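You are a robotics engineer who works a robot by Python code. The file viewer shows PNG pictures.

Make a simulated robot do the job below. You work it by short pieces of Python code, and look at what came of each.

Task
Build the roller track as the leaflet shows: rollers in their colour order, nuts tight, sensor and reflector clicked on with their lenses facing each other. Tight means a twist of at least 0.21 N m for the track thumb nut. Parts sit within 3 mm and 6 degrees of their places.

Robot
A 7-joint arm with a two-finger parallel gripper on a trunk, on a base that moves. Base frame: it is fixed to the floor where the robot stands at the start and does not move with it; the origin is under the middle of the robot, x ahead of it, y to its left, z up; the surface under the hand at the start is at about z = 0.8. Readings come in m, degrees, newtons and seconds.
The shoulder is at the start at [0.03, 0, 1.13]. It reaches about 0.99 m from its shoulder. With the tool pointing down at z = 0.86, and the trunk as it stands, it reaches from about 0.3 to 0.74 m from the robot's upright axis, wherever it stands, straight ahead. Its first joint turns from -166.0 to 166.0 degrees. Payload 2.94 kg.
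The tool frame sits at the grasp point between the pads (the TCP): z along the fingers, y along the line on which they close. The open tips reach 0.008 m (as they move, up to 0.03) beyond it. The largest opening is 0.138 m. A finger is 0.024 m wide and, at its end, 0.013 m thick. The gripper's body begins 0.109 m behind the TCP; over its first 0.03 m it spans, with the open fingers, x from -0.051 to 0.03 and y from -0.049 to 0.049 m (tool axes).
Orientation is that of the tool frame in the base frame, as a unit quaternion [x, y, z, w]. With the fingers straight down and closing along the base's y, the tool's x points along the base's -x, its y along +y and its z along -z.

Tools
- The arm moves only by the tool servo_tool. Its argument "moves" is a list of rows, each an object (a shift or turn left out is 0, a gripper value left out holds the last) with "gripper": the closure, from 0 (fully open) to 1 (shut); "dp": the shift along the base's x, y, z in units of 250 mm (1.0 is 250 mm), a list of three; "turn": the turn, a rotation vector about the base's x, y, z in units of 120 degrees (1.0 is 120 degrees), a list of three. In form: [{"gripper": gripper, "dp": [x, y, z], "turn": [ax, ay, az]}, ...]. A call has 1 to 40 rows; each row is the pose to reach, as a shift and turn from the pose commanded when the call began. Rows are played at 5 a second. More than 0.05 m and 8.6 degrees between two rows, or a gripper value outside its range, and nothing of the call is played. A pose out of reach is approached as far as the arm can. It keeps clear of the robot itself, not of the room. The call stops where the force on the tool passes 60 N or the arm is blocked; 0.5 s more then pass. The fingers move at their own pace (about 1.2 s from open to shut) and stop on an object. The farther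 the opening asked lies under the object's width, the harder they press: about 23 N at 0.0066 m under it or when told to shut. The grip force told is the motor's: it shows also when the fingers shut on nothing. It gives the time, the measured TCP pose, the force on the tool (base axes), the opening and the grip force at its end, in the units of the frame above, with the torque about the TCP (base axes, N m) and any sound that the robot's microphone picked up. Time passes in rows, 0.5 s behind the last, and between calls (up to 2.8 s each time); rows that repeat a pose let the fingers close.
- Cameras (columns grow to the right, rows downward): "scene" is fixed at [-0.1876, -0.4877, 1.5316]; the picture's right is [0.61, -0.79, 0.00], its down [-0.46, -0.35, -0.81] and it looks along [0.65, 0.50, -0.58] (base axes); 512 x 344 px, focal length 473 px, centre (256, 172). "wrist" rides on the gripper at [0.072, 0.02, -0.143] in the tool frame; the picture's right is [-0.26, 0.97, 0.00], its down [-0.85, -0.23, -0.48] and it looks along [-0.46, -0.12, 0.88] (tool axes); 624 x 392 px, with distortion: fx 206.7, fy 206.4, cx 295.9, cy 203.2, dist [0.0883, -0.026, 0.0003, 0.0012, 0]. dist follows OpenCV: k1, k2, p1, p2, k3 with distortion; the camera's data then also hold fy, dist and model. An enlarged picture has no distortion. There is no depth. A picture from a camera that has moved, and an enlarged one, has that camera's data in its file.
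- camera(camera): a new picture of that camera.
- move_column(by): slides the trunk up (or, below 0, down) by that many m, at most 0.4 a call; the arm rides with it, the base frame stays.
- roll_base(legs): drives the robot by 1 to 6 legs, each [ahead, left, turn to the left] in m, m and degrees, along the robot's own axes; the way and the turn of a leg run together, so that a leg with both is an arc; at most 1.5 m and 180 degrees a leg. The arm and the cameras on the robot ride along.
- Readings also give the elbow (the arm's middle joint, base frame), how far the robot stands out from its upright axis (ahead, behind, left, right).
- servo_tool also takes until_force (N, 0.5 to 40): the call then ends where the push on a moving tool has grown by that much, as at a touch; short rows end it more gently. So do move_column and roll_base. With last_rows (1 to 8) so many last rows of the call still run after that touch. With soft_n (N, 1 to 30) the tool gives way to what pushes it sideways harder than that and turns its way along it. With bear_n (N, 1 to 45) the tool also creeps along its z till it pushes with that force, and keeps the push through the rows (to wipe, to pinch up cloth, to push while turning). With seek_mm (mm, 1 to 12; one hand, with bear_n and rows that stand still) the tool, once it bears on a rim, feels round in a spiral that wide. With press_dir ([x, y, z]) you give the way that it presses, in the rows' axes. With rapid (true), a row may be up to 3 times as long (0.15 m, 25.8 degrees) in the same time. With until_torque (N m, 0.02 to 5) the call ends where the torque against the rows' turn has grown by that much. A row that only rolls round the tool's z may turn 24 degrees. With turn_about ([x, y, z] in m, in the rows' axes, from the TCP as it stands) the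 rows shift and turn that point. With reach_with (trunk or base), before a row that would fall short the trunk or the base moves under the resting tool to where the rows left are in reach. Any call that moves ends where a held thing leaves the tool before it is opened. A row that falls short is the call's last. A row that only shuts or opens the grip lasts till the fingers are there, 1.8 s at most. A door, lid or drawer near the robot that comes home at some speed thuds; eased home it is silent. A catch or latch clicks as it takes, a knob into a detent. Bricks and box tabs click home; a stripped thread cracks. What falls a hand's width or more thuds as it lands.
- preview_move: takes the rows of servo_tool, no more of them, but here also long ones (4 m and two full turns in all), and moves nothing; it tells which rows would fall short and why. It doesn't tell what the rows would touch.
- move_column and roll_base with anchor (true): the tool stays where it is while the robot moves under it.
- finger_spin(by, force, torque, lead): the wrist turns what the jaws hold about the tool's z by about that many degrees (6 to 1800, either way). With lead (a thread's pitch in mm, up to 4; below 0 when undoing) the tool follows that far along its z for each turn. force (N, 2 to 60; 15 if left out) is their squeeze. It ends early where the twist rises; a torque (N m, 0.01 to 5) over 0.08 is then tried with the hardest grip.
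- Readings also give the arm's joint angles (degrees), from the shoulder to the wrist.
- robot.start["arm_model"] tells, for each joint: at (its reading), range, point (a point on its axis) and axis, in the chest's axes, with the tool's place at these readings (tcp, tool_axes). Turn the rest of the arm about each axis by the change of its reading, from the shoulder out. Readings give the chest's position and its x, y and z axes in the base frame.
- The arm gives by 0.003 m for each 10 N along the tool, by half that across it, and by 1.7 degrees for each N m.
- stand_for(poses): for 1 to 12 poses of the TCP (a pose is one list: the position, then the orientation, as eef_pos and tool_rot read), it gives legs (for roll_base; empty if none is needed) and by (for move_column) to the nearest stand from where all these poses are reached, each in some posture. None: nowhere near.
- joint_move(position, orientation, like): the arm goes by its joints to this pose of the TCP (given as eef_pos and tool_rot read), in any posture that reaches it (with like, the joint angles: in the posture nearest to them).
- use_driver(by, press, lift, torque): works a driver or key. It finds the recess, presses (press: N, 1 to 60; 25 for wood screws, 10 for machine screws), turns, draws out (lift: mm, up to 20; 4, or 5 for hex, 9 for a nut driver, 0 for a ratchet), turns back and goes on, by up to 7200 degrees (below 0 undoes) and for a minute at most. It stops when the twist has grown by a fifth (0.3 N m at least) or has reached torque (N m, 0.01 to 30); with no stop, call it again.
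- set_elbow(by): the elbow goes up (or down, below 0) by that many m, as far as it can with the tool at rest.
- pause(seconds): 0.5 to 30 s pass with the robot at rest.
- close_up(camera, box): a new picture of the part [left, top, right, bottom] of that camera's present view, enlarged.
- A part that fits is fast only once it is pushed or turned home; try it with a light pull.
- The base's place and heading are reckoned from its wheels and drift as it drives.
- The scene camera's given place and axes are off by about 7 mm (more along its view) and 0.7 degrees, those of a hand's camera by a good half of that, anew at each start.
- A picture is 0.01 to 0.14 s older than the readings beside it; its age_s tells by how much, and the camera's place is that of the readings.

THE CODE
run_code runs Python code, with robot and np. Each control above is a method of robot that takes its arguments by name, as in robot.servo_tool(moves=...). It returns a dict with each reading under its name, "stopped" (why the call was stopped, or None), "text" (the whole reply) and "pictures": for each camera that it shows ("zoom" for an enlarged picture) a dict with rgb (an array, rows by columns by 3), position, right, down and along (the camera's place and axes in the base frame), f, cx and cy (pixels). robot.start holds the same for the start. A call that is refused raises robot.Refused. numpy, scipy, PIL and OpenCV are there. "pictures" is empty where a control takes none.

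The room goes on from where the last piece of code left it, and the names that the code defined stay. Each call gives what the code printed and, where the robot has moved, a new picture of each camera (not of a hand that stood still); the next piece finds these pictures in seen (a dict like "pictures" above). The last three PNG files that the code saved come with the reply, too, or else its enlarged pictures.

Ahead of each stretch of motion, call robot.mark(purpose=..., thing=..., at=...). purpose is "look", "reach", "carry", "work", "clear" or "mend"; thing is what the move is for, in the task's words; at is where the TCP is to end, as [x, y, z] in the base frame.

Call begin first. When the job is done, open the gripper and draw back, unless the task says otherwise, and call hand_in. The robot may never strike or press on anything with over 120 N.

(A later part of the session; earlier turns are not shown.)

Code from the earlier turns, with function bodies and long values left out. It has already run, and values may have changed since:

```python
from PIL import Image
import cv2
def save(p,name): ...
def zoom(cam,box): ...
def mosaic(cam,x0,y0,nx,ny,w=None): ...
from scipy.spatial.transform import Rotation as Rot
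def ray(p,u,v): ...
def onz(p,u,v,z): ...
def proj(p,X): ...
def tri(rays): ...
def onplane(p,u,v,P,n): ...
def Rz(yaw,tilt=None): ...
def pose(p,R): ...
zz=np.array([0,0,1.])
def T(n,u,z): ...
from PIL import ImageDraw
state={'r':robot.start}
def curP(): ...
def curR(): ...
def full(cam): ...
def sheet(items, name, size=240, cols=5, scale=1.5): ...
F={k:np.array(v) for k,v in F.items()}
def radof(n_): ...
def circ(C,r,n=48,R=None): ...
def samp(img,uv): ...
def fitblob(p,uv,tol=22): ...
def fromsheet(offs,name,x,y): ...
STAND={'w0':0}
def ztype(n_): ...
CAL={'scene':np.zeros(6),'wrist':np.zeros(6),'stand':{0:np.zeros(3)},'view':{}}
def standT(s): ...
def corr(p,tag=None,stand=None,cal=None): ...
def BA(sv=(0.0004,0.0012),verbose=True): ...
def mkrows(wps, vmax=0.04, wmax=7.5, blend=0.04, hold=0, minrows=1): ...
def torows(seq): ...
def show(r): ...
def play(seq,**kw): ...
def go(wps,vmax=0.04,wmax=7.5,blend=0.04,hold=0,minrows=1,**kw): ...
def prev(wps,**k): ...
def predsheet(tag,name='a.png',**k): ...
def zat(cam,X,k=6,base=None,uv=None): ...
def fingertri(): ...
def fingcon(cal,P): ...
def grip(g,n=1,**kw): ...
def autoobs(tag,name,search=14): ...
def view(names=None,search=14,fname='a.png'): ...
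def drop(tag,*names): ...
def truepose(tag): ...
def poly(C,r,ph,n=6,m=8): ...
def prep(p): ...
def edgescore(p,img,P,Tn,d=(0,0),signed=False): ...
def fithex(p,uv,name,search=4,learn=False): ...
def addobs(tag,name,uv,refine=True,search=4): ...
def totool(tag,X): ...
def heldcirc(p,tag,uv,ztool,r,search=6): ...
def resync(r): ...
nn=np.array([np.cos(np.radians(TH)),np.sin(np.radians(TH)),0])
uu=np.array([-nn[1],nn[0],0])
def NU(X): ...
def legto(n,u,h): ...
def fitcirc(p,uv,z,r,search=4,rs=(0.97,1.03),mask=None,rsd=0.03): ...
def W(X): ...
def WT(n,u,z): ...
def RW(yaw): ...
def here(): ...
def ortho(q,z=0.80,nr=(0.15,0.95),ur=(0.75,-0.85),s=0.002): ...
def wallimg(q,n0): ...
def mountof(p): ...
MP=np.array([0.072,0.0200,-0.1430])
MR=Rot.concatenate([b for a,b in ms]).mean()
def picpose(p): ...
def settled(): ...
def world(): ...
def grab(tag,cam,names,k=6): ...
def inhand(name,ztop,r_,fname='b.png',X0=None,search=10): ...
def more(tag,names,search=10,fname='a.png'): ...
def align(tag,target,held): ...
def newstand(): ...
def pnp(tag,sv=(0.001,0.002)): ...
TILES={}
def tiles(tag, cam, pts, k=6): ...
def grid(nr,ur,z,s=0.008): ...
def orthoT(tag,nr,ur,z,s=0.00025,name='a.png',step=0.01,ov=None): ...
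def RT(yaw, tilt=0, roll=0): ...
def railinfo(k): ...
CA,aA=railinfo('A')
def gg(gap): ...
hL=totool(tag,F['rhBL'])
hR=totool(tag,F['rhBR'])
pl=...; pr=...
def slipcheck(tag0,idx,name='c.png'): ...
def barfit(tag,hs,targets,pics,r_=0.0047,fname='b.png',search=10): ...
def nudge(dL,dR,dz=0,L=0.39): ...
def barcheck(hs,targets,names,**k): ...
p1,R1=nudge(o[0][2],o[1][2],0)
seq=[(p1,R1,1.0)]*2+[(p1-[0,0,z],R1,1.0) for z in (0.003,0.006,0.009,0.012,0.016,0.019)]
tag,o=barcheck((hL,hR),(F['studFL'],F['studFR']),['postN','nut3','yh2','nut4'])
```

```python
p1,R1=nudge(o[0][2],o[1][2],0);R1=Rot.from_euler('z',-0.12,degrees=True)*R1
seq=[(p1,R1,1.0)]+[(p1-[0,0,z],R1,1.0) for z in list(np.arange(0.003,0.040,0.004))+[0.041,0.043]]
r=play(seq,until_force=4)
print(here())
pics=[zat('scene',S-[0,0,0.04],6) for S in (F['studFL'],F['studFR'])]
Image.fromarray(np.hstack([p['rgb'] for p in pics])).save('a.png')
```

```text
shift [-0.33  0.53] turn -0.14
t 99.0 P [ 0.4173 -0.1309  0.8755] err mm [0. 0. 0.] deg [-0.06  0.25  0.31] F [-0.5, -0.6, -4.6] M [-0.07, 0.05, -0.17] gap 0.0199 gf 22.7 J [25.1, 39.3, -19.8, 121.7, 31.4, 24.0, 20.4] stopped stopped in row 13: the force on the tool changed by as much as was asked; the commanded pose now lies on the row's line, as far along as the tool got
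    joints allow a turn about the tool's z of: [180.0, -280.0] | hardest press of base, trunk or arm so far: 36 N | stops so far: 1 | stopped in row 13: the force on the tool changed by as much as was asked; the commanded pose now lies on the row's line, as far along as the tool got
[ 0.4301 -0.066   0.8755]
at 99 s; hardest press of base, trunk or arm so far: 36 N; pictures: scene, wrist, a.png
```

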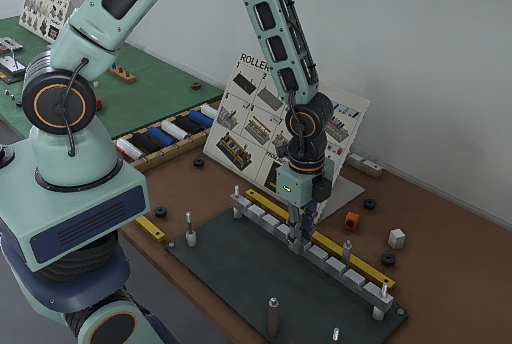

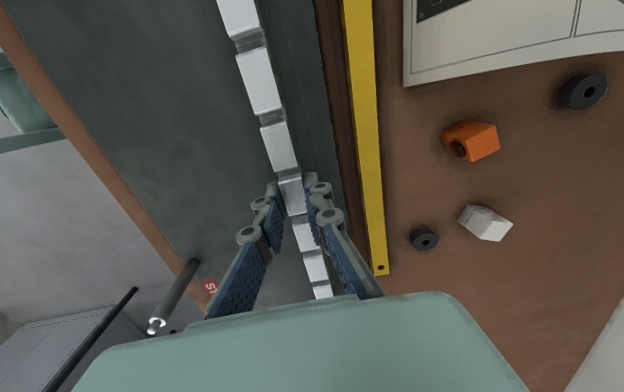

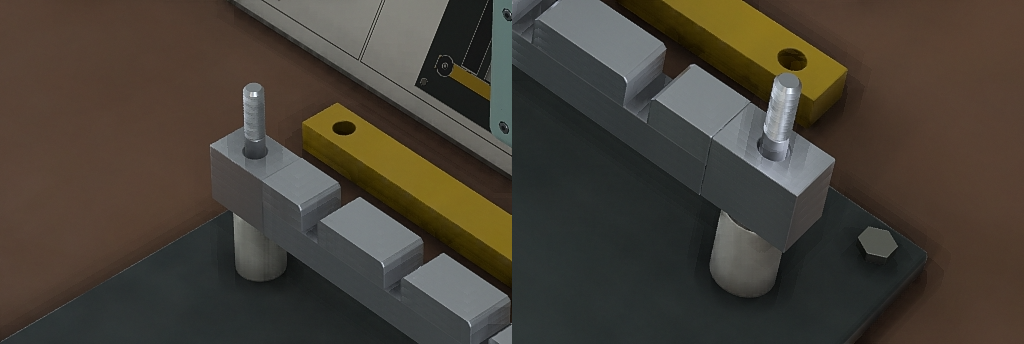

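```python
robot.mark(purpose='clear',thing='notched rail 1',at=list(curP()+[0,0,0.08]))
r=grip(gg(0.034))
p0=state['cmdP'].copy()
Rg=RT(-90+aA,0,4);zt=Rg.apply([0,0,1])
G=W(CA*[1,1,0]+[0,0,0.815])-0.0215*zt
robot.mark(purpose='reach',thing='notched rail 2',at=list(G))
wps=[(p0+[0,0,0.10],None,None),(WT(0.53,0.07,1.10),RT(-90,0,2),None),(WT(0.64,0.16,1.135),Rg,None),(G-0.30*zt,Rg,None),(G-0.10*zt,Rg,None)]
rr_=prev(wps+[(G,Rg,None)],blend=0.04)
if 'every row' in rr_['text']:
    r=go(wps,blend=0.04)
    tag=view(['rhAL','rhAR'],search=12);print(state['r']['elbow'])
    tiles(tag,'wrist',grid((0.80,0.825),(0.0,0.36),0.825))
    eA=(F['rhAL']-F['rhAR']);eA/=np.linalg.norm(eA);fA=np.cross(eA,zz)
    ov=[CA+eA*(s_+t_)+fA*w_ for s_ in np.arange(-3.5,4)*0.044 for t_ in (-0.005,0.005) for w_ in (-0.01,0.01)]
    _=orthoT(tag,(0.78,0.85),(-0.01,0.37),CA[2],s=0.0002,ov=ov,name='b.png')
```

```text
t 99.5 P [ 0.4174 -0.1311  0.8755] err mm [ 0.1 -0.2  0. ] deg [-0.06  0.25  0.31] F [0.6, -0.3, 1.2] M [0.03, -0.01, 0.02] gap 0.0336 gf 0.1 J [25.1, 39.3, -19.8, 121.6, 31.5, 24.0, 20.4] stopped None
    mean force: [-0.04, 0.12, -1.44] | joints allow a turn about the tool's z of: [180.0, -280.0] | hardest press of base, trunk or arm so far: 36 N | stops so far: 1
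25 rows: every row is in reach
t 104.6 P [0.8294 0.0823 0.9355] err mm [ 1.   0.4 -0.7] deg [ 0.15 -0.08 -0.07] F [0.3, -0.8, 0.1] M [0.01, 0.01, 0.02] gap 0.0336 gf 0.1 J [-9.6, 61.8, -20.3, 58.5, 21.0, 58.6, 80.5] stopped None
    joints allow a turn about the tool's z of: [100.0, -280.0] | hardest press of base, trunk or arm so far: 36 N | stops so far: 1
w21 ['rhAR 4.72']
[0.4963, 0.1763, 1.3396]
at 105 s; hardest press of base, trunk or arm so far: 36 N; pictures: scene, wrist, a.png, b.png
```

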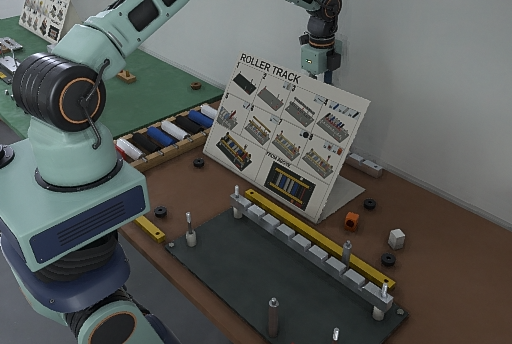

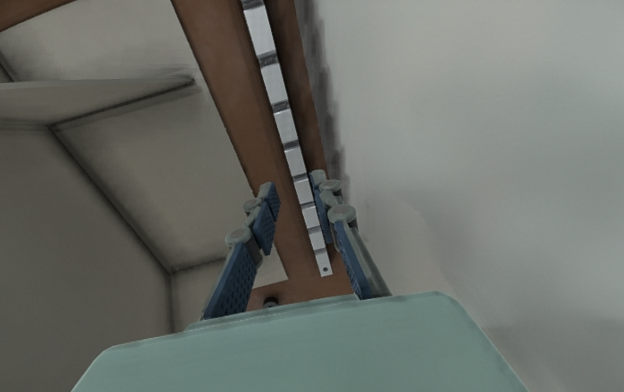

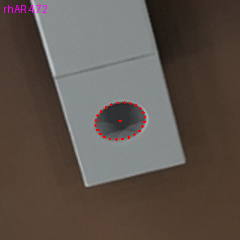

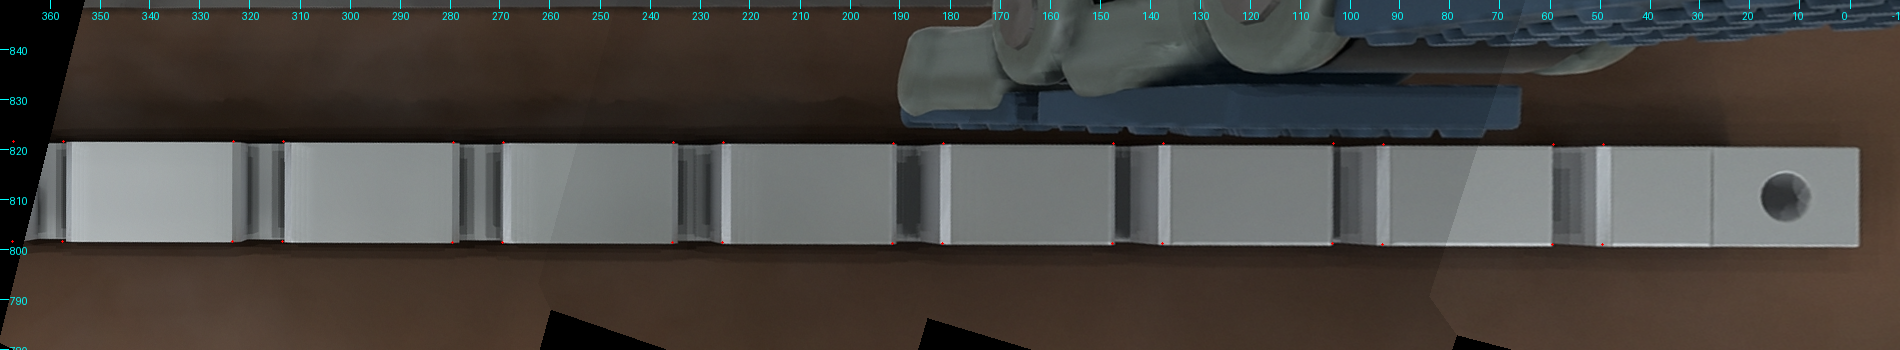

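```python
r=go([(G-0.02*zt,Rg,None)],vmax=0.025)
r=go([(G,Rg,None)],vmax=0.008,until_force=6)
assert not r['stopped']
r=grip(1.0,2)
state['nv']+=1;tag='w%d'%state['nv'];STAND[tag]=state['stand'];grab(tag,'wrist',[]);state['tag']=tag;CAL['view'][tag]=np.zeros(6)
print(NU(truepose(tag)[0]))
tiles(tag,'wrist',grid((0.80,0.825),(0.06,0.32),0.825))
_=orthoT(tag,(0.78,0.85),(0.02,0.35),CA[2],s=0.0002,ov=ov,name='b.png')
```

```text
t 106.2 P [0.8342 0.0794 0.8569] err mm [ 0.3 -1.6  0.5] deg [ 0.13 -0.4  -0.07] F [-0.2, -0.2, 0.5] M [0.01, -0.02, 0.01] gap 0.0336 gf 0.0 J [-8.4, 70.5, -18.9, 54.6, 22.0, 53.7, 80.5] stopped None
    joints allow a turn about the tool's z of: [100.0, -280.0] | hardest press of base, trunk or arm so far: 36 N | stops so far: 1
t 107.8 P [0.8346 0.0814 0.8371] err mm [-0.7  0.6  0.7] deg [ 0.05 -0.32  0.01] F [0.2, 0.5, 0.4] M [-0.01, 0.01, 0.01] gap 0.0336 gf 0.0 J [-8.1, 73.0, -18.6, 53.0, 22.2, 52.7, 80.7] stopped None
    joints allow a turn about the tool's z of: [100.0, -280.0] | hardest press of base, trunk or arm so far: 36 N | stops so far: 1
t 108.7 P [0.8342 0.0815 0.8371] err mm [-1.1  0.7  0.7] deg [ 0.15 -0.08  0.09] F [-0.9, 0.4, -0.2] M [0.05, 0.01, 0.0] gap 0.0201 gf 22.6 J [-8.1, 73.1, -18.6, 52.7, 22.2, 53.1, 80.7] stopped None
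    mean force: [-0.68, 0.58, 0.05] | joints allow a turn about the tool's z of: [100.0, -280.0] | hardest press of base, trunk or arm so far: 36 N | stops so far: 1
[0.8094 0.2084 0.8365]
at 109 s; hardest press of base, trunk or arm so far: 36 N; pictures: scene, wrist, b.png
```

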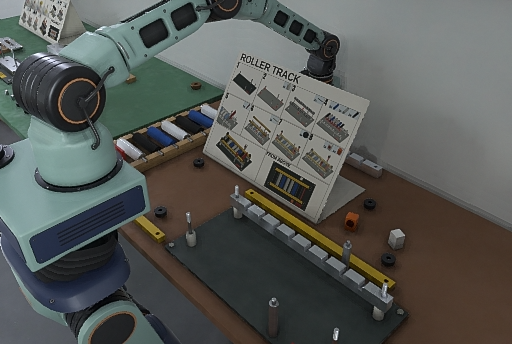

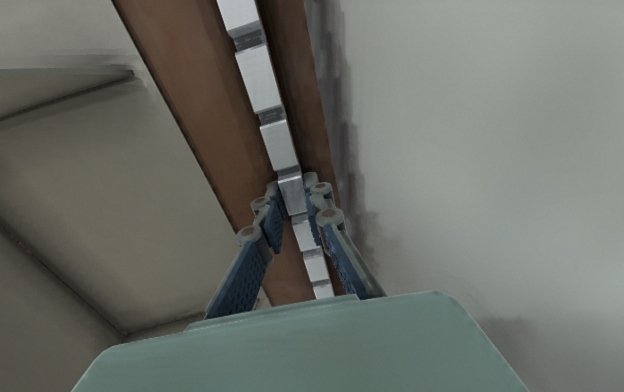

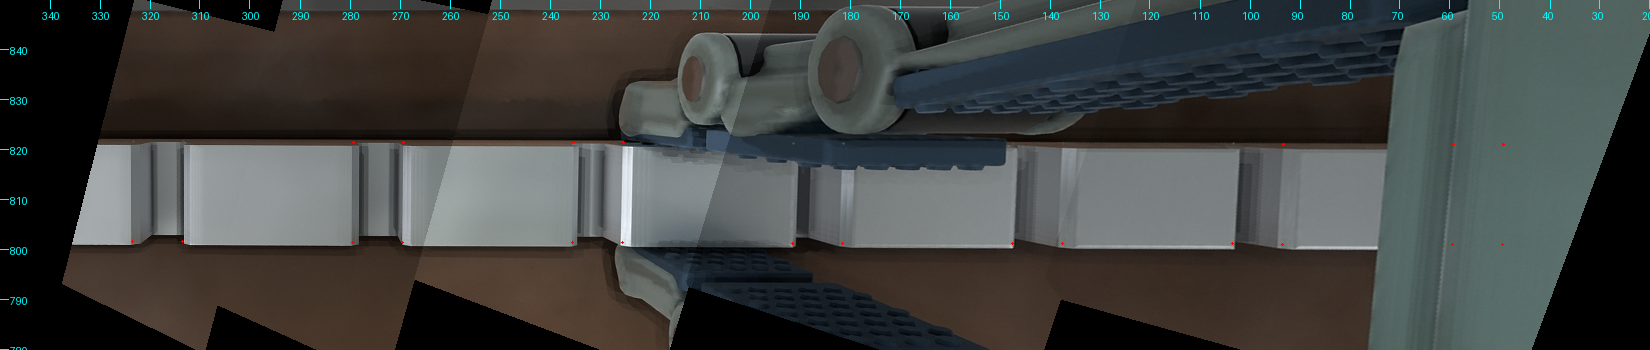

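```python
hL=totool(tag,F['rhAL']+[0,0,0.0007])*[1,0,1]-[0.0002,0,0];hR=totool(tag,F['rhAR']+[0,0,0.0007])*[1,0,1]-[0.0004,0,0];print(hL*1e3,hR*1e3)
hC=(hL+hR)/2;tagG=tag
SN=(F['studNL']+F['studNR'])/2;dS=NU(F['studNL']-F['studNR']);aS=-np.degrees(np.arctan2(dS[0],dS[1]));print(aS)
Rg=RW(-90+aS-0.1)
tgt=W(SN+[0,0,0.006+0.025])-Rg.apply(hC)
robot.mark(purpose='carry',thing='notched rail 2',at=list(tgt-[0,0,0.062]))
p0=state['cmdP']
wps=[(p0-0.305*zt,None,None),(WT(0.60,0.11,1.14),Rg,None),(WT(0.38,-0.055,1.02),Rg,None),(tgt+[0,0,0.05],Rg,None),(tgt,Rg,None)]
rr_=prev(wps,vmax=0.035,blend=0.04)
if 'every row' in rr_['text']:
    r=go(wps,vmax=0.035,blend=0.04,hold=1)
    tag,o=barcheck((hL,hR),(F['studNL'],F['studNR']),['postF','nut3','yh2','nut4','boltFR','studFR','postN'])
```

```text
[194.6411   0.      11.0301] [-195.2279    0.       10.9975]
0.12398975790782699
30 rows: every row is in reach
t 115.1 P [ 0.2846 -0.1114  0.937 ] err mm [-0.8  0.4 -0.3] deg [0.  0.  0.2] F [-0.7, 0.2, -5.7] M [0.01, 0.0, -0.02] gap 0.0201 gf 23.0 J [31.7, 23.0, -29.6, 138.5, 28.7, 23.9, 4.6] stopped None
    joints allow a turn about the tool's z of: [200.0, -270.0] | hardest press of base, trunk or arm so far: 36 N | stops so far: 1
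w23 ['postF 2.99', 'nut3 4.25', 'yh2 4.66', 'boltFR 6.00', 'studFR 2.91', 'postN 2.94']
pnp {'postF': 0.3, 'nut3': 0.9, 'yh2': 1.1, 'boltFR': 0.7, 'studFR': 15.6, 'postN': 1.3}
 hand says [  0.1   -1.14 -30.22] | scene at that height [ -0.67  -1.08 -30.22] | miss [ 0.65 -0.25  0.18]
 hand says [ -0.02  -1.04 -29.78] | scene at that height [ -0.57  -1.34 -29.78] | miss [0.35 0.17 0.31]
at 115 s; hardest press of base, trunk or arm so far: 36 N; pictures: scene, wrist, a.png, b.png
```

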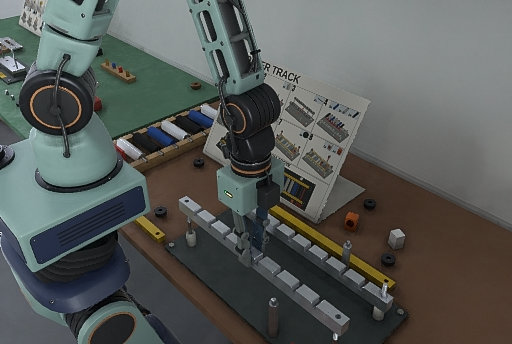

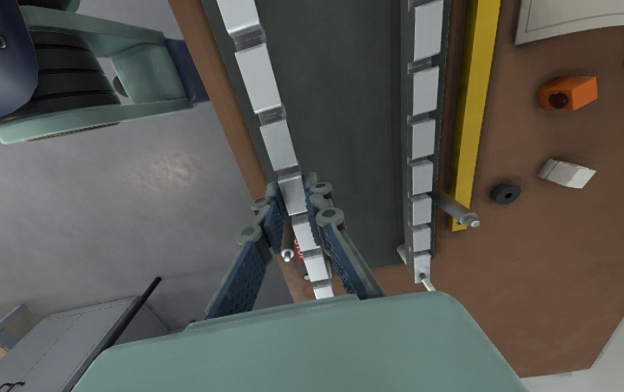

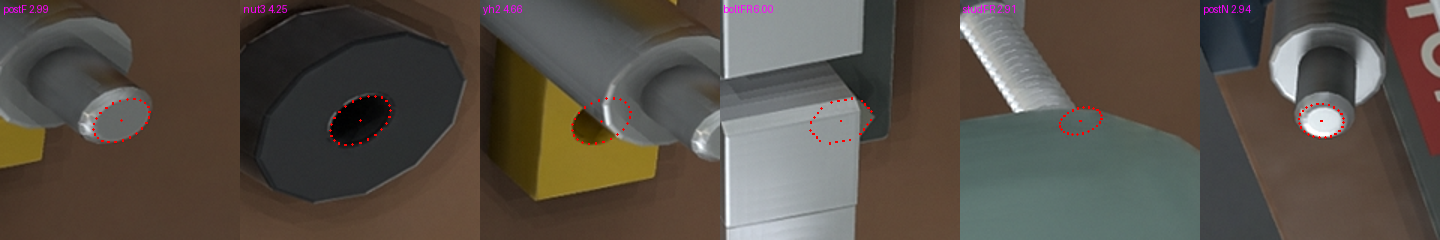

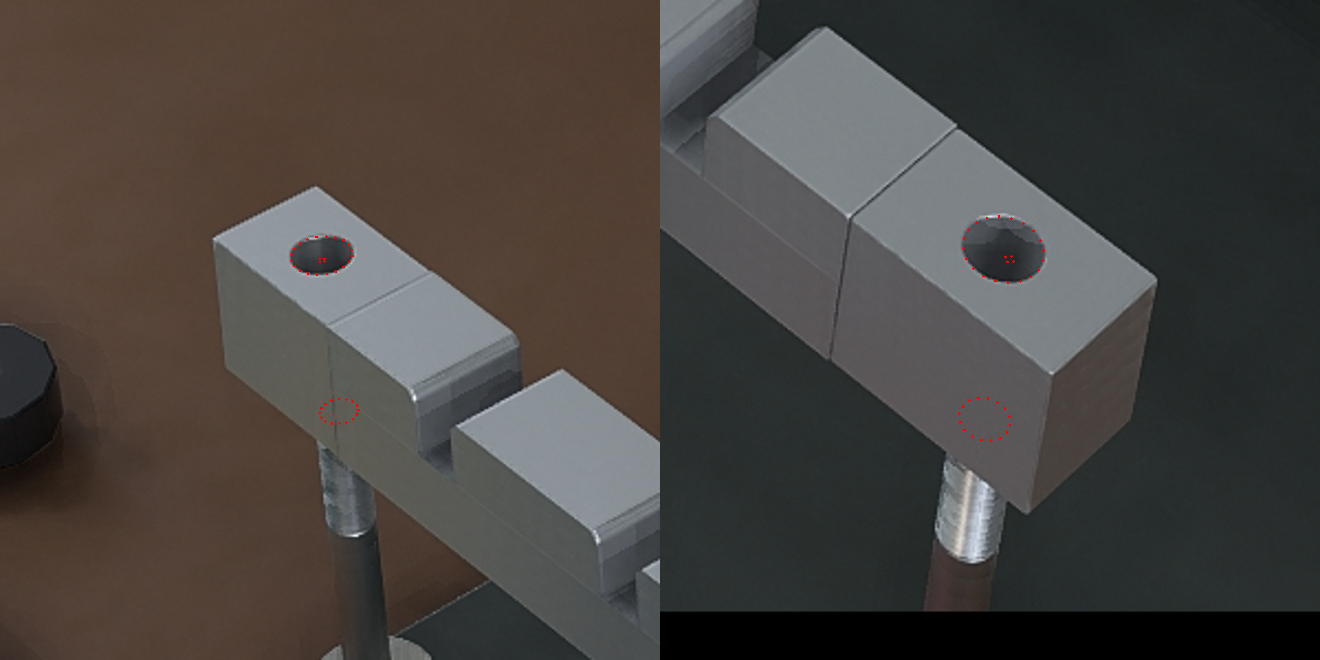

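```python
drop(tag,'studFR','boltFR','yh2')
p1,R1=nudge(o[0][2],o[1][2],0)
seq=[(p1,R1,1.0)]*2+[(p1-[0,0,z],R1,1.0) for z in [0.003,0.006,0.009]+list(np.arange(0.013,0.060,0.0045))+[0.061,0.063]]
r=play(seq,until_force=4)
print(here())
pics=[zat('scene',S-[0,0,0.03],6) for S in (F['studNL'],F['studNR']+[0,0,0.02])]
Image.fromarray(np.hstack([p['rgb'] for p in pics])).save('a.png')
```

```text
shift [-0.46 -1.05] turn 0.03
t 119.4 P [ 0.2853 -0.1141  0.8762] err mm [0. 0. 0.] deg [-0.01 -0.16  0.17] F [-1.3, -1.0, -3.8] M [0.03, -0.01, 0.01] gap 0.0201 gf 23.4 J [44.2, 32.7, -15.9, 137.5, 39.1, 13.7, -5.5] stopped stopped in row 18: the force on the tool changed by as much as was asked; the commanded pose now lies on the row's line, as far along as the tool got
    joints allow a turn about the tool's z of: [210.0, -270.0] | hardest press of base, trunk or arm so far: 36 N | stops so far: 1 | stopped in row 18: the force on the tool changed by as much as was asked; the commanded pose now lies on the row's line, as far along as the tool got
[ 0.2971 -0.07    0.8762]
at 119 s; hardest press of base, trunk or arm so far: 36 N; pictures: scene, wrist, a.png
```

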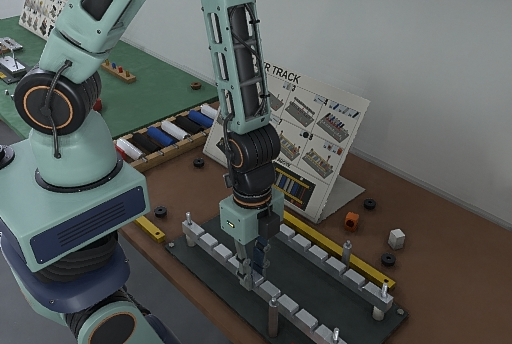

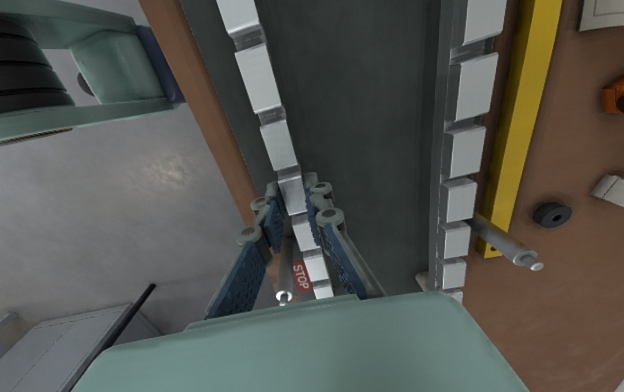

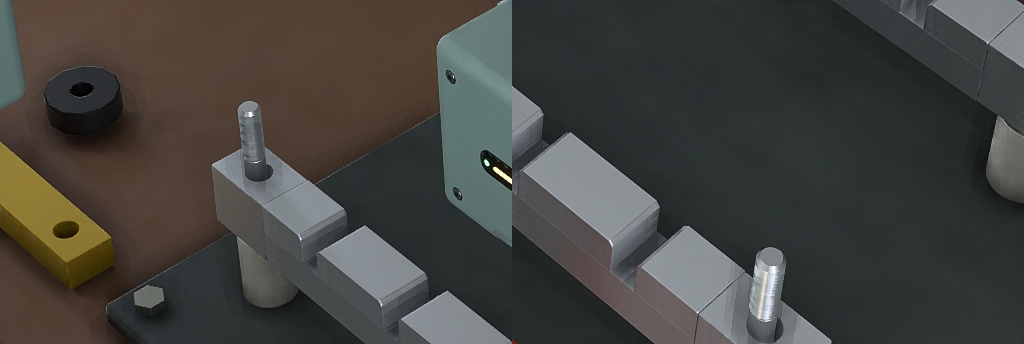

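```python
a=zat('scene',None,6,uv=(290,186));Image.fromarray(a['rgb']).resize((1280,860),Image.BICUBIC).save('a.png')
b=zat('scene',T(0.52,0.45,0.82),6);qb=corr(b)
def sideT(q,fix,val,ar,zr,s=0.0002,name='b.png',step=0.01):
    a_=np.arange(ar[0],ar[1],s)+s/2;z_=np.arange(zr[1],zr[0],-s)-s/2;A,Z=np.meshgrid(a_,z_)
    X=(val*uu+A[...,None]*nn+Z[...,None]*zz) if fix=='u' else (val*nn+A[...,None]*uu+Z[...,None]*zz)
    m=(proj(q,X.reshape(-1,3)).reshape(*A.shape,2)-.5).astype(np.float32);im=Image.fromarray(cv2.remap(q['rgb'],m[...,0],m[...,1],cv2.INTER_CUBIC));d=ImageDraw.Draw(im)
    for t in np.arange(np.ceil(ar[0]/step)*step,ar[1],step): x=(t-ar[0])/s;d.line((x,0,x,8),fill=(0,255,255));d.text((x-8,10),'%d'%round(t*1e3),fill=(0,255,255))
    for t in np.arange(np.ceil(zr[0]/step)*step,zr[1],step): y=(zr[1]-t)/s;d.line((0,y,8,y),fill=(0,255,255));d.text((10,y-5),'%d'%round(t*1e3),fill=(0,255,255))
    if name: im.save(name)
    return np.array(im)
i1=sideT(qb,'u',0.4455,(0.41,0.61),(0.79,0.86),s=0.000125,name=None)
c=zat('scene',T(0.287,-0.19,0.855),6)
i2=sideT(corr(c),'n',0.2872,(-0.28,-0.08),(0.83,0.90),s=0.000125,name=None)
Image.fromarray(np.vstack([i1[:,:1599],i2[:,:1599]])).save('b.png')
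```

```text
at 119 s; hardest press of base, trunk or arm so far: 36 N; pictures: a.png, b.png
```

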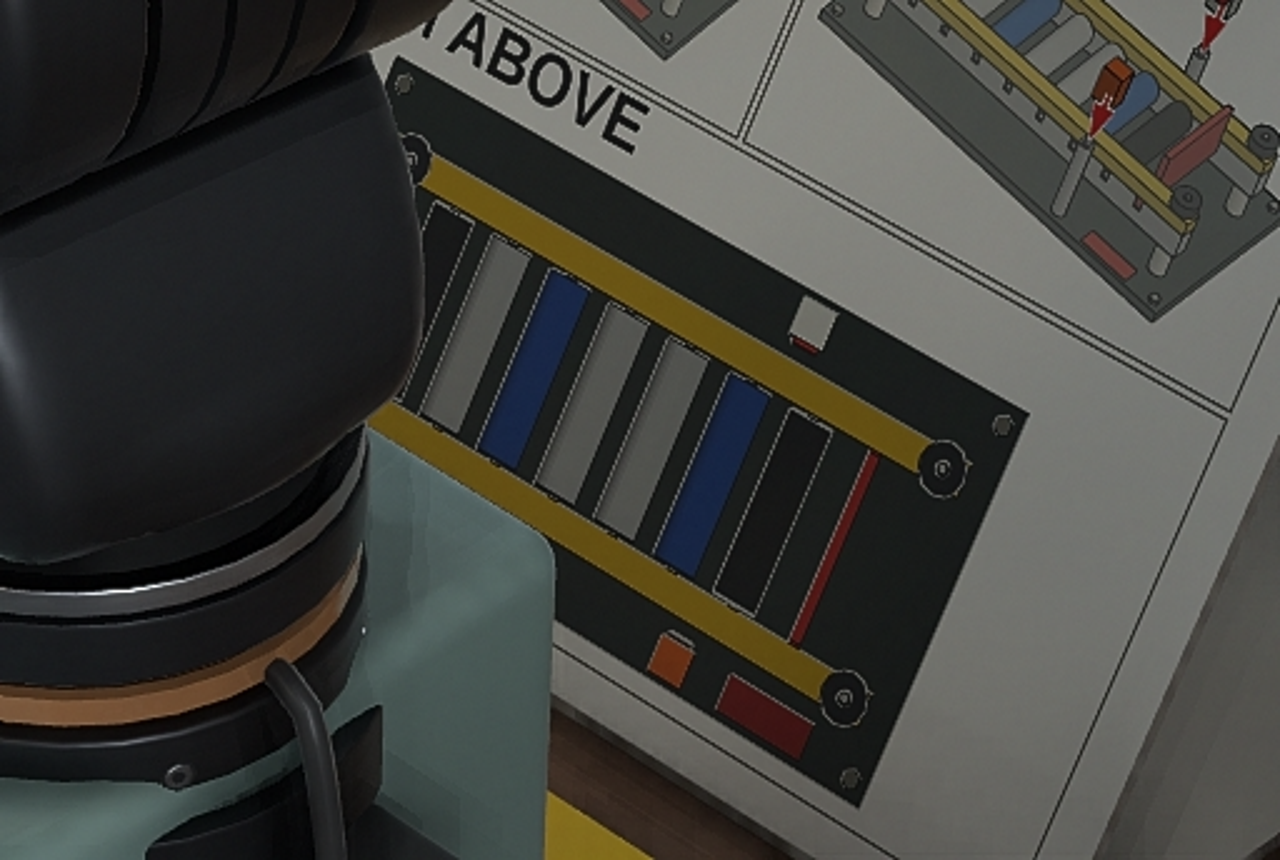

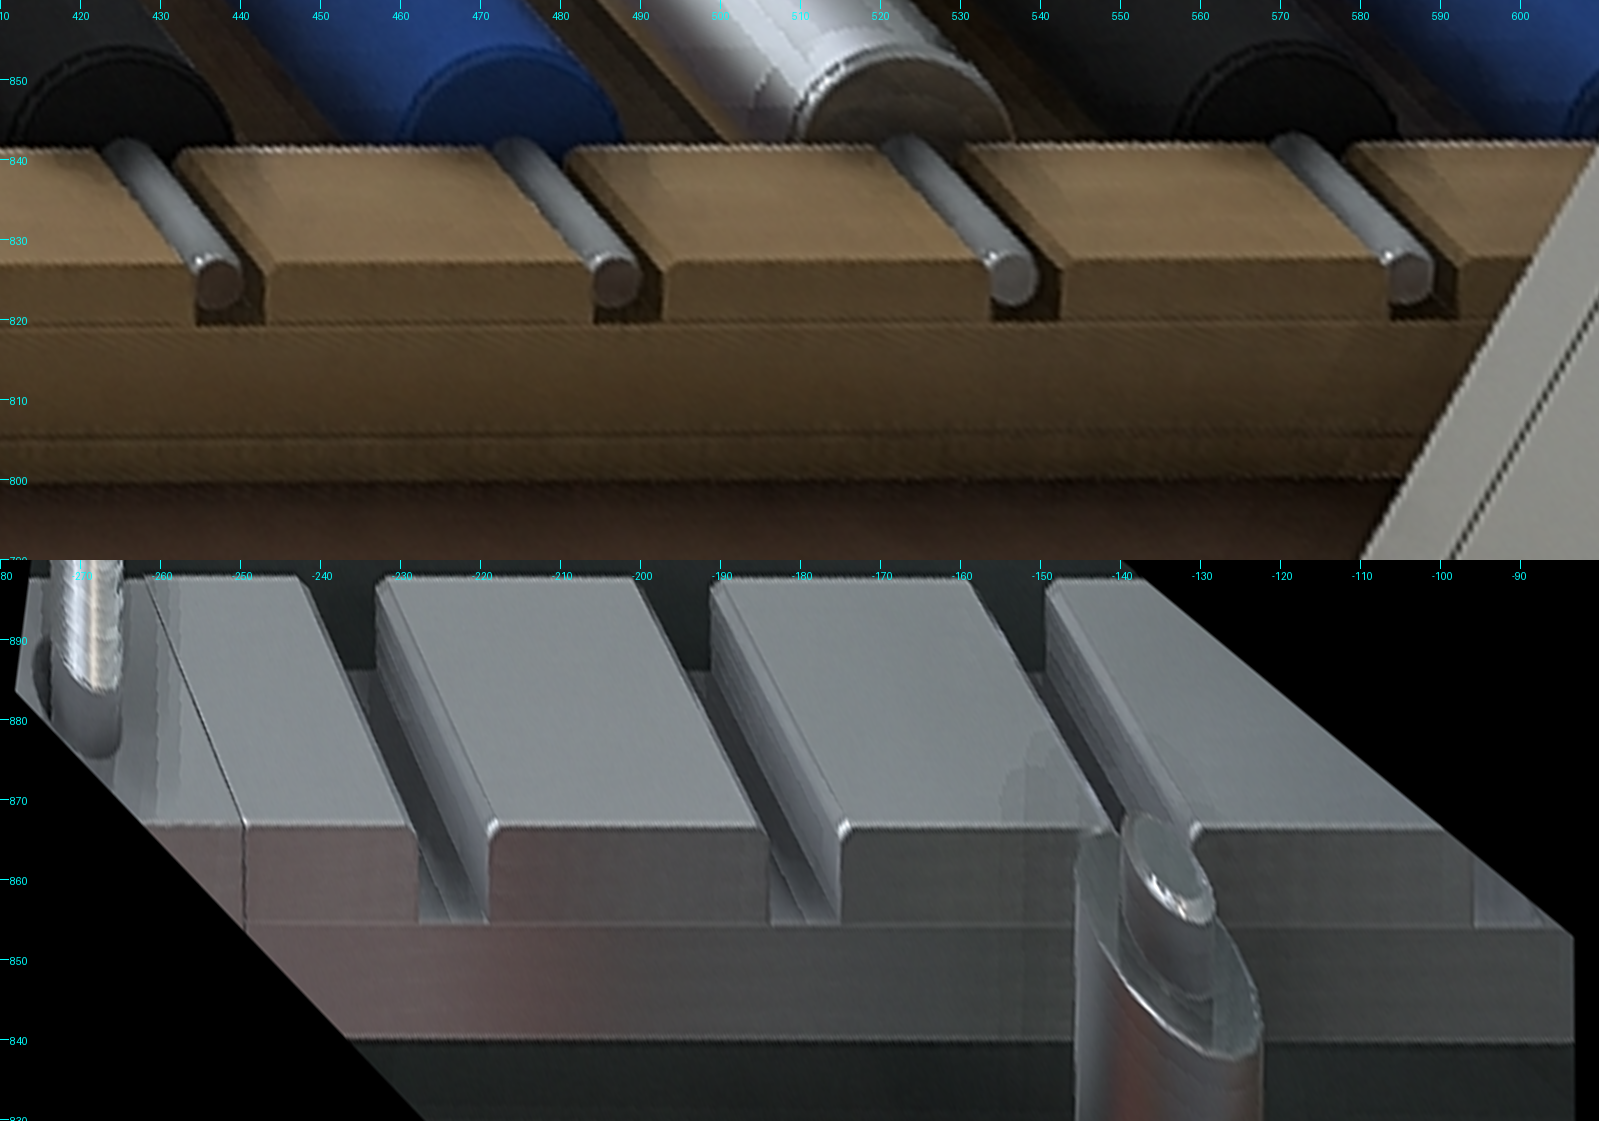

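```python
robot.mark(purpose='clear',thing='notched rail 2',at=list(curP()+[0,0,0.08]))
r=grip(gg(0.035))
p0=state['cmdP'].copy()
Rp=RW(-90-0.3)
G=WT(0.4378,0.5228,0.8455)
robot.mark(purpose='reach',thing='black roller 1',at=list(G))
wps=[(p0+[0,0,0.085]+0.005*nn,None,None),(WT(0.43,0.10,0.97),Rp,None),(WT(0.44,0.40,0.97),Rp,gg(0.037)),(G+[0,0,0.115],Rp,gg(0.037)),(G+[0,0,0.06],Rp,gg(0.037))]
rr_=prev(wps+[(G,None,None)],blend=0.05)
if 'every row' in rr_['text']:
    r=go(wps,blend=0.05)
    tag=view(['nut1','nut2','yh4','yh3'],search=12)
    tiles(tag,'wrist',grid((0.32,0.71),(0.44,0.605),0.825))
```

```text
t 120.0 P [ 0.2855 -0.1143  0.8763] err mm [ 0.2 -0.2  0.1] deg [-0.01 -0.16  0.17] F [0.2, -0.2, -0.3] M [0.0, 0.02, -0.01] gap 0.0346 gf 0.1 J [44.3, 32.7, -15.9, 137.5, 39.1, 13.6, -5.5] stopped None
    mean force: [-0.24, -0.13, -1.61] | joints allow a turn about the tool's z of: [210.0, -270.0] | hardest press of base, trunk or arm so far: 36 N | stops so far: 1
23 rows: every row is in reach
t 124.8 P [0.5187 0.4515 0.9052] err mm [ 1.9  2.  -0.3] deg [-0.17 -0.15  0.36] F [-0.8, 0.4, 0.3] M [0.02, 0.02, 0.0] gap 0.0358 gf 0.1 J [-61.2, 38.5, -18.7, 113.1, 21.9, 31.8, 118.1] stopped None
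    joints allow a turn about the tool's z of: [90.0, -360.0] | hardest press of base, trunk or arm so far: 36 N | stops so far: 1
w24 ['nut1 4.23', 'nut2 4.36', 'yh4 4.72', 'yh3 4.68']
at 125 s; hardest press of base, trunk or arm so far: 36 N; pictures: scene, wrist, a.png
```

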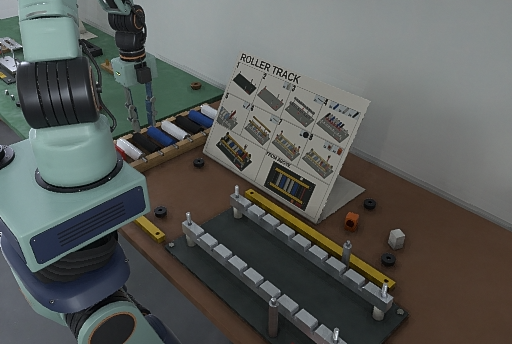

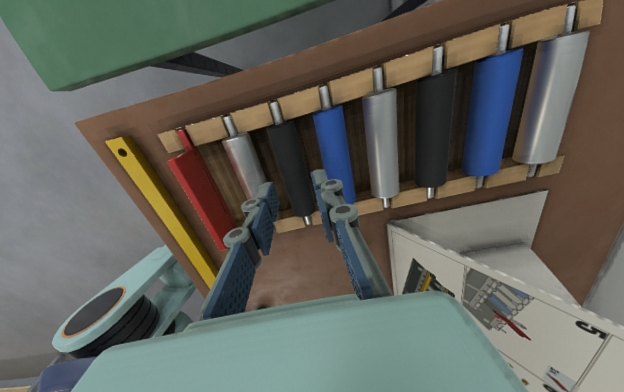

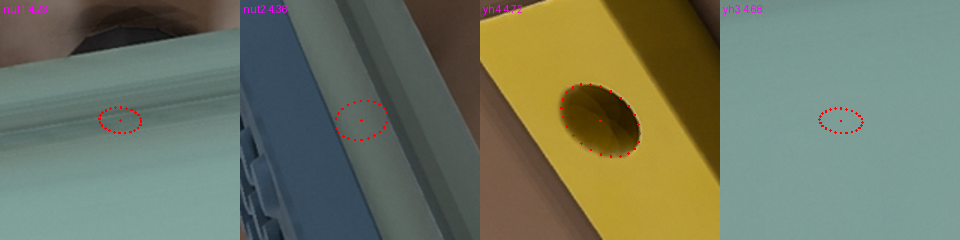

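```python
drop(tag,'nut1','nut2','yh3');pnp(tag);print(CAL['view'][tag][3:]*1e3,NU(truepose(tag)[0]))
ROL=[0.3883+0.04995*i for i in range(7)]
ov=[T(n_,0.5228+du,0.8227) for n_ in ROL for du in (-0.075,-0.065,-0.055,0.055,0.065,0.075)]
a=orthoT(tag,(0.31,0.72),(0.435,0.61),0.8227,s=0.00025,ov=ov,name='a.png')
b=orthoT('w13',(0.31,0.72),(0.435,0.61),0.8227,s=0.00025,ov=ov,name='b.png')
Image.fromarray(np.hstack([np.array(Image.open('a.png')),np.array(Image.open('b.png'))])).save('c.png')
import os;os.remove('a.png');os.remove('b.png')
```

```text
pnp {'yh4': 0.1}
[-0.0132 -1.0826 -0.0586] [0.4395 0.5255 0.9051]
at 125 s; hardest press of base, trunk or arm so far: 36 N; pictures: c.png
```

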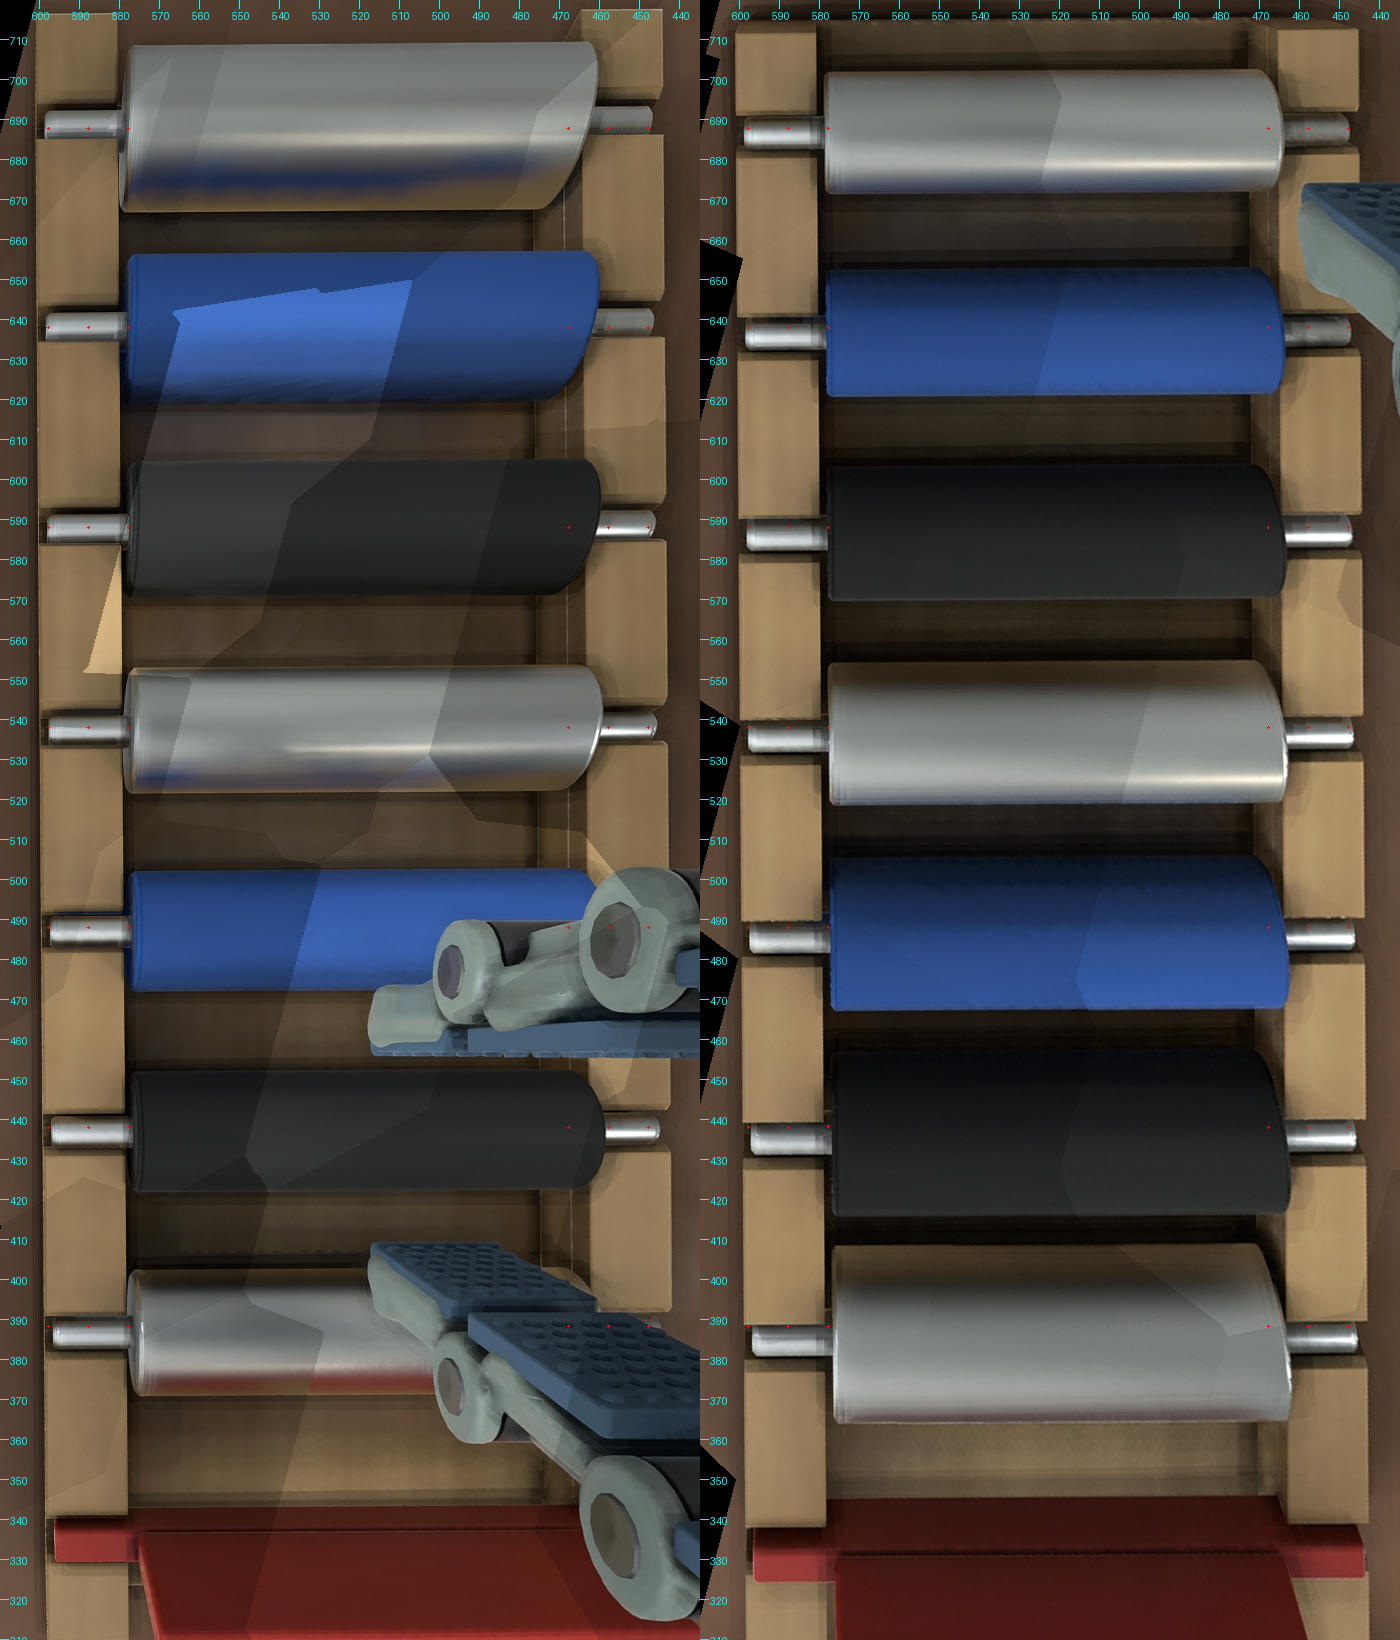

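```python
def ROLC(i): return T(0.3871+0.05*i,0.5215+0.00037*i,0.8243)
Rp=RW(-90+0.4)
G=W(ROLC(1)+[0,0,0.0228])
r=go([(G+[0,0,0.03]-0.0005*nn,Rp,None),(G-0.0005*nn,Rp,None)],vmax=0.02)
r=grip(1.0)
Pt,Rt=world();hc=Rt.inv().apply(ROLC(1)-Pt);print(hc*1e3,(state['sP']-state['cmdP'])*1e3)
a=zat('wrist',None,3,uv=(297,170));b=zat('scene',Pt-[0,0,0.02],6)
Image.fromarray(a['rgb']).resize((1248,784),Image.BICUBIC).save('a.png');save(b,'b.png')
```

```text
t 126.1 P [0.5153 0.4507 0.8471] err mm [-0.2  2.  -0. ] deg [-0.25 -0.06  0.07] F [-0.2, -0.2, -0.4] M [0.01, 0.02, -0.01] gap 0.0358 gf 0.0 J [-58.2, 45.8, -14.6, 112.5, 25.0, 24.8, 115.0] stopped None
    joints allow a turn about the tool's z of: [90.0, -360.0] | hardest press of base, trunk or arm so far: 36 N | stops so far: 1
t 127.1 P [0.5152 0.4501 0.8468] err mm [-0.3  1.4 -0.3] deg [-0.1  -0.24  0.07] F [1.8, -0.1, 0.4] M [-0.07, -0.02, -0.03] gap 0.0296 gf 23.0 J [-58.2, 45.7, -14.7, 112.6, 25.0, 24.6, 115.0] stopped None
    mean force: [0.55, -0.23, -0.21] | joints allow a turn about the tool's z of: [90.0, -360.0] | hardest press of base, trunk or arm so far: 36 N | stops so far: 1
[-2.4466  0.9103 23.077 ] [-0.1296  2.5343  0.2683]
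at 127 s; hardest press of base, trunk or arm so far: 36 N; pictures: scene, wrist, a.png, b.png
```

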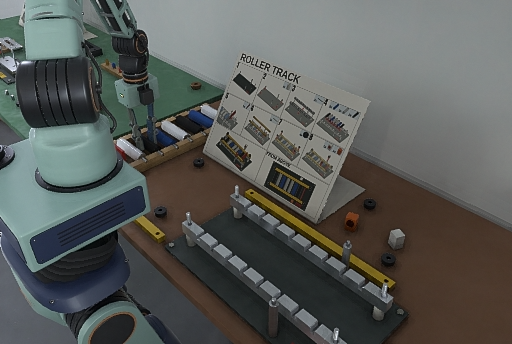

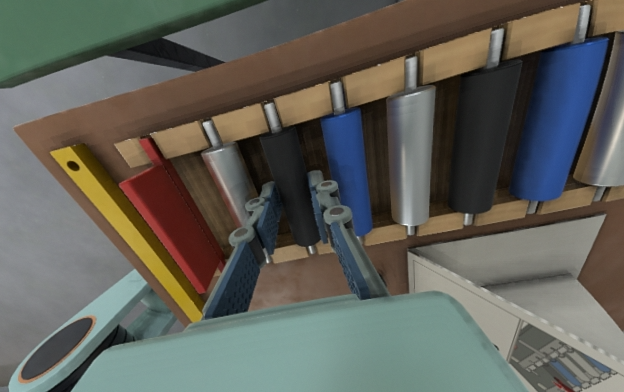

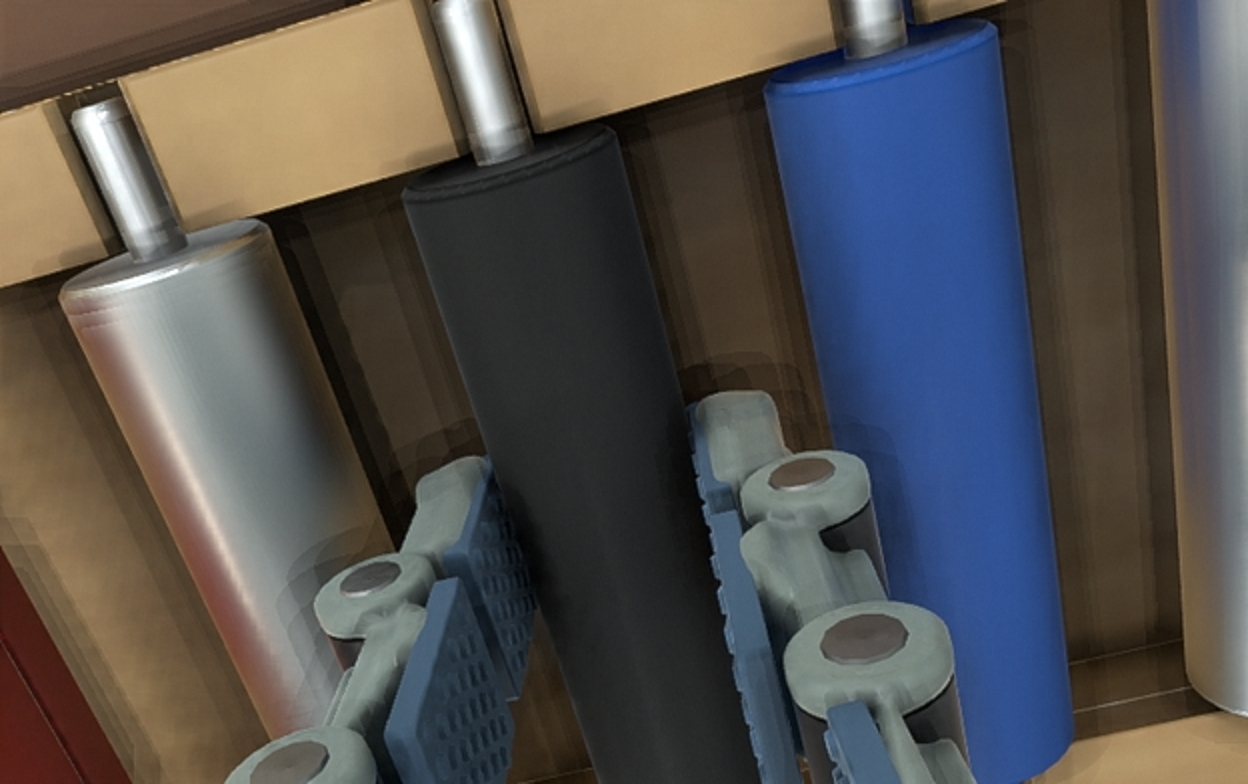

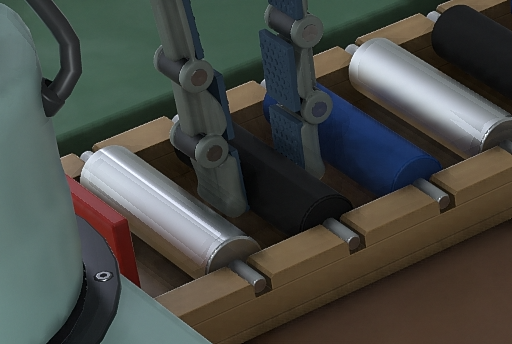

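```python
def toolpic(p):
    # the picture with its camera expressed in the tool frame
    q=dict(p);M=MR.as_matrix();c=CAL['wrist'];pos=MP+M@c[3:];M=M@Rot.from_rotvec(c[:3]).as_matrix()
    q.update(position=pos,right=M[:,0],down=M[:,1],along=M[:,2]);return q
def ztool(X,k=6):
    b=full('wrist');return toolpic(zat('wrist',None,k,b,uv=proj(toolpic(b),X)[0]))
def rollermodel(c):
    a=np.radians(np.linspace(-75,75,21));P1=np.stack([0*a+0.055,0.0142*np.sin(a),-0.0142*np.cos(a)],1);T1=np.stack([0*a,np.cos(a),np.sin(a)],1)
    y=np.linspace(-0.002,0.002,7);P2=np.stack([0*y+0.075,y,0*y-0.001],1);T2=np.tile([0,1.,0],(7,1))
    x=np.linspace(0.058,0.072,8);P3=np.concatenate([np.stack([x,0*x+s*0.003,0*x],1) for s in(-1,1)]);T3=np.tile([1.,0,0],(16,1))
    x=np.linspace(0.04,0.053,8);P4=np.concatenate([np.stack([x,0*x+s*0.015,0*x+(0.0017 if s<0 else -0.0017)*0],1) for s in(-1,1)]);T4=np.tile([1.,0,0],(16,1))
    return np.vstack([P1,P2,P2,P3,P4])+c,np.vstack([T1,T2,T2,T3,T4])
def rollerinhand(h0,fname='c.png'):
    p=ztool(np.array(h0)*[1,0,1]+[0.062,0,0],4);img=prep(p)
    best=max((edgescore(p,img,*rollermodel(np.array([x,y,h0[2]]))),x,y) for x in h0[0]+np.arange(-0.004,0.004,0.0002) for y in np.arange(-0.001,0.00101,0.0002))
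    c=np.array([best[1],best[2],h0[2]]);print('roller in hand',(c*1e3).round(2),'by pose',(np.array(h0)*1e3).round(2))
    sheet([('',p,c+[0.06,0,0],rollermodel(c)[0])],fname,size=300,scale=1.6);return c
hc=rollerinhand(hc)
SC=(F['studFL']+F['studFR']+F['studNL']+F['studNR'])/4;SCn=NU(SC);print(SCn)
def SEAT(k): return T(SCn[0]+0.00215*0,SCn[1]+0.154-0.044*k,0.857)
def seatw(k):
    e=(F['studFL']+F['studNL']-F['studFR']-F['studNR']);e/=np.linalg.norm(e);X=SC+e*(0.154-0.044*k);X[2]=0.857;return X
def carry_roller(k,hc,thing):
    Rg=RT(0.12,0,32);tgt=W(seatw(k)+[0,0,0.027])-Rg.apply(hc*[1,0,1])
    robot.mark(purpose='carry',thing=thing,at=list(tgt-[0,0,0.027]))
    p0=state['cmdP'];a=here()
    wps=[(p0+[0,0,0.10],None,None),(WT(min(a[0],0.50),0.43 if a[0]<0.56 else 0.50,0.975),RT(-70,0,6),None),(tgt+[0,0,0.075]+0.03*uu,RT(-8,0,29),None),(tgt+[0,0,0.03],Rg,None),(tgt,Rg,None)]
    rr_=prev(wps+[(tgt-[0,0,0.027],None,None)],blend=0.05)
    assert 'every row' in rr_['text']
    return go(wps,blend=0.05)
r=carry_roller(0,hc,'black roller 1')
tag=view(['studFL','studNL','boltFL','boltNL','yh1','yh3','nut1','nut2','postF','postN'],search=12)
```

```text
roller in hand [-1.65  0.2  23.08] by pose [-2.45  0.91 23.08]
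[ 0.3639 -0.0678  0.8953]
19 rows: would fall short: row 9, 10, 11, 12, 13, 14, 15, 16, 17, 18, 19 (row 9: joint 4 at its end (1 is at the shoulder); short by 0.009 m and 2.0 degrees; another posture of the arm reaches the last pose; with reach_with the robot looks for a place from which the rows are in reach)
Traceback (most recent call last):
  File "code72", line 32, in <module>
    r=carry_roller(0,hc,'black roller 1')
  File "code72", line 30, in carry_roller
    assert 'every row' in rr_['text']
           ^^^^^^^^^^^^^^^^^^^^^^^^^^
AssertionError
at 127 s; hardest press of base, trunk or arm so far: 36 N; pictures: scene, wrist, c.png
```

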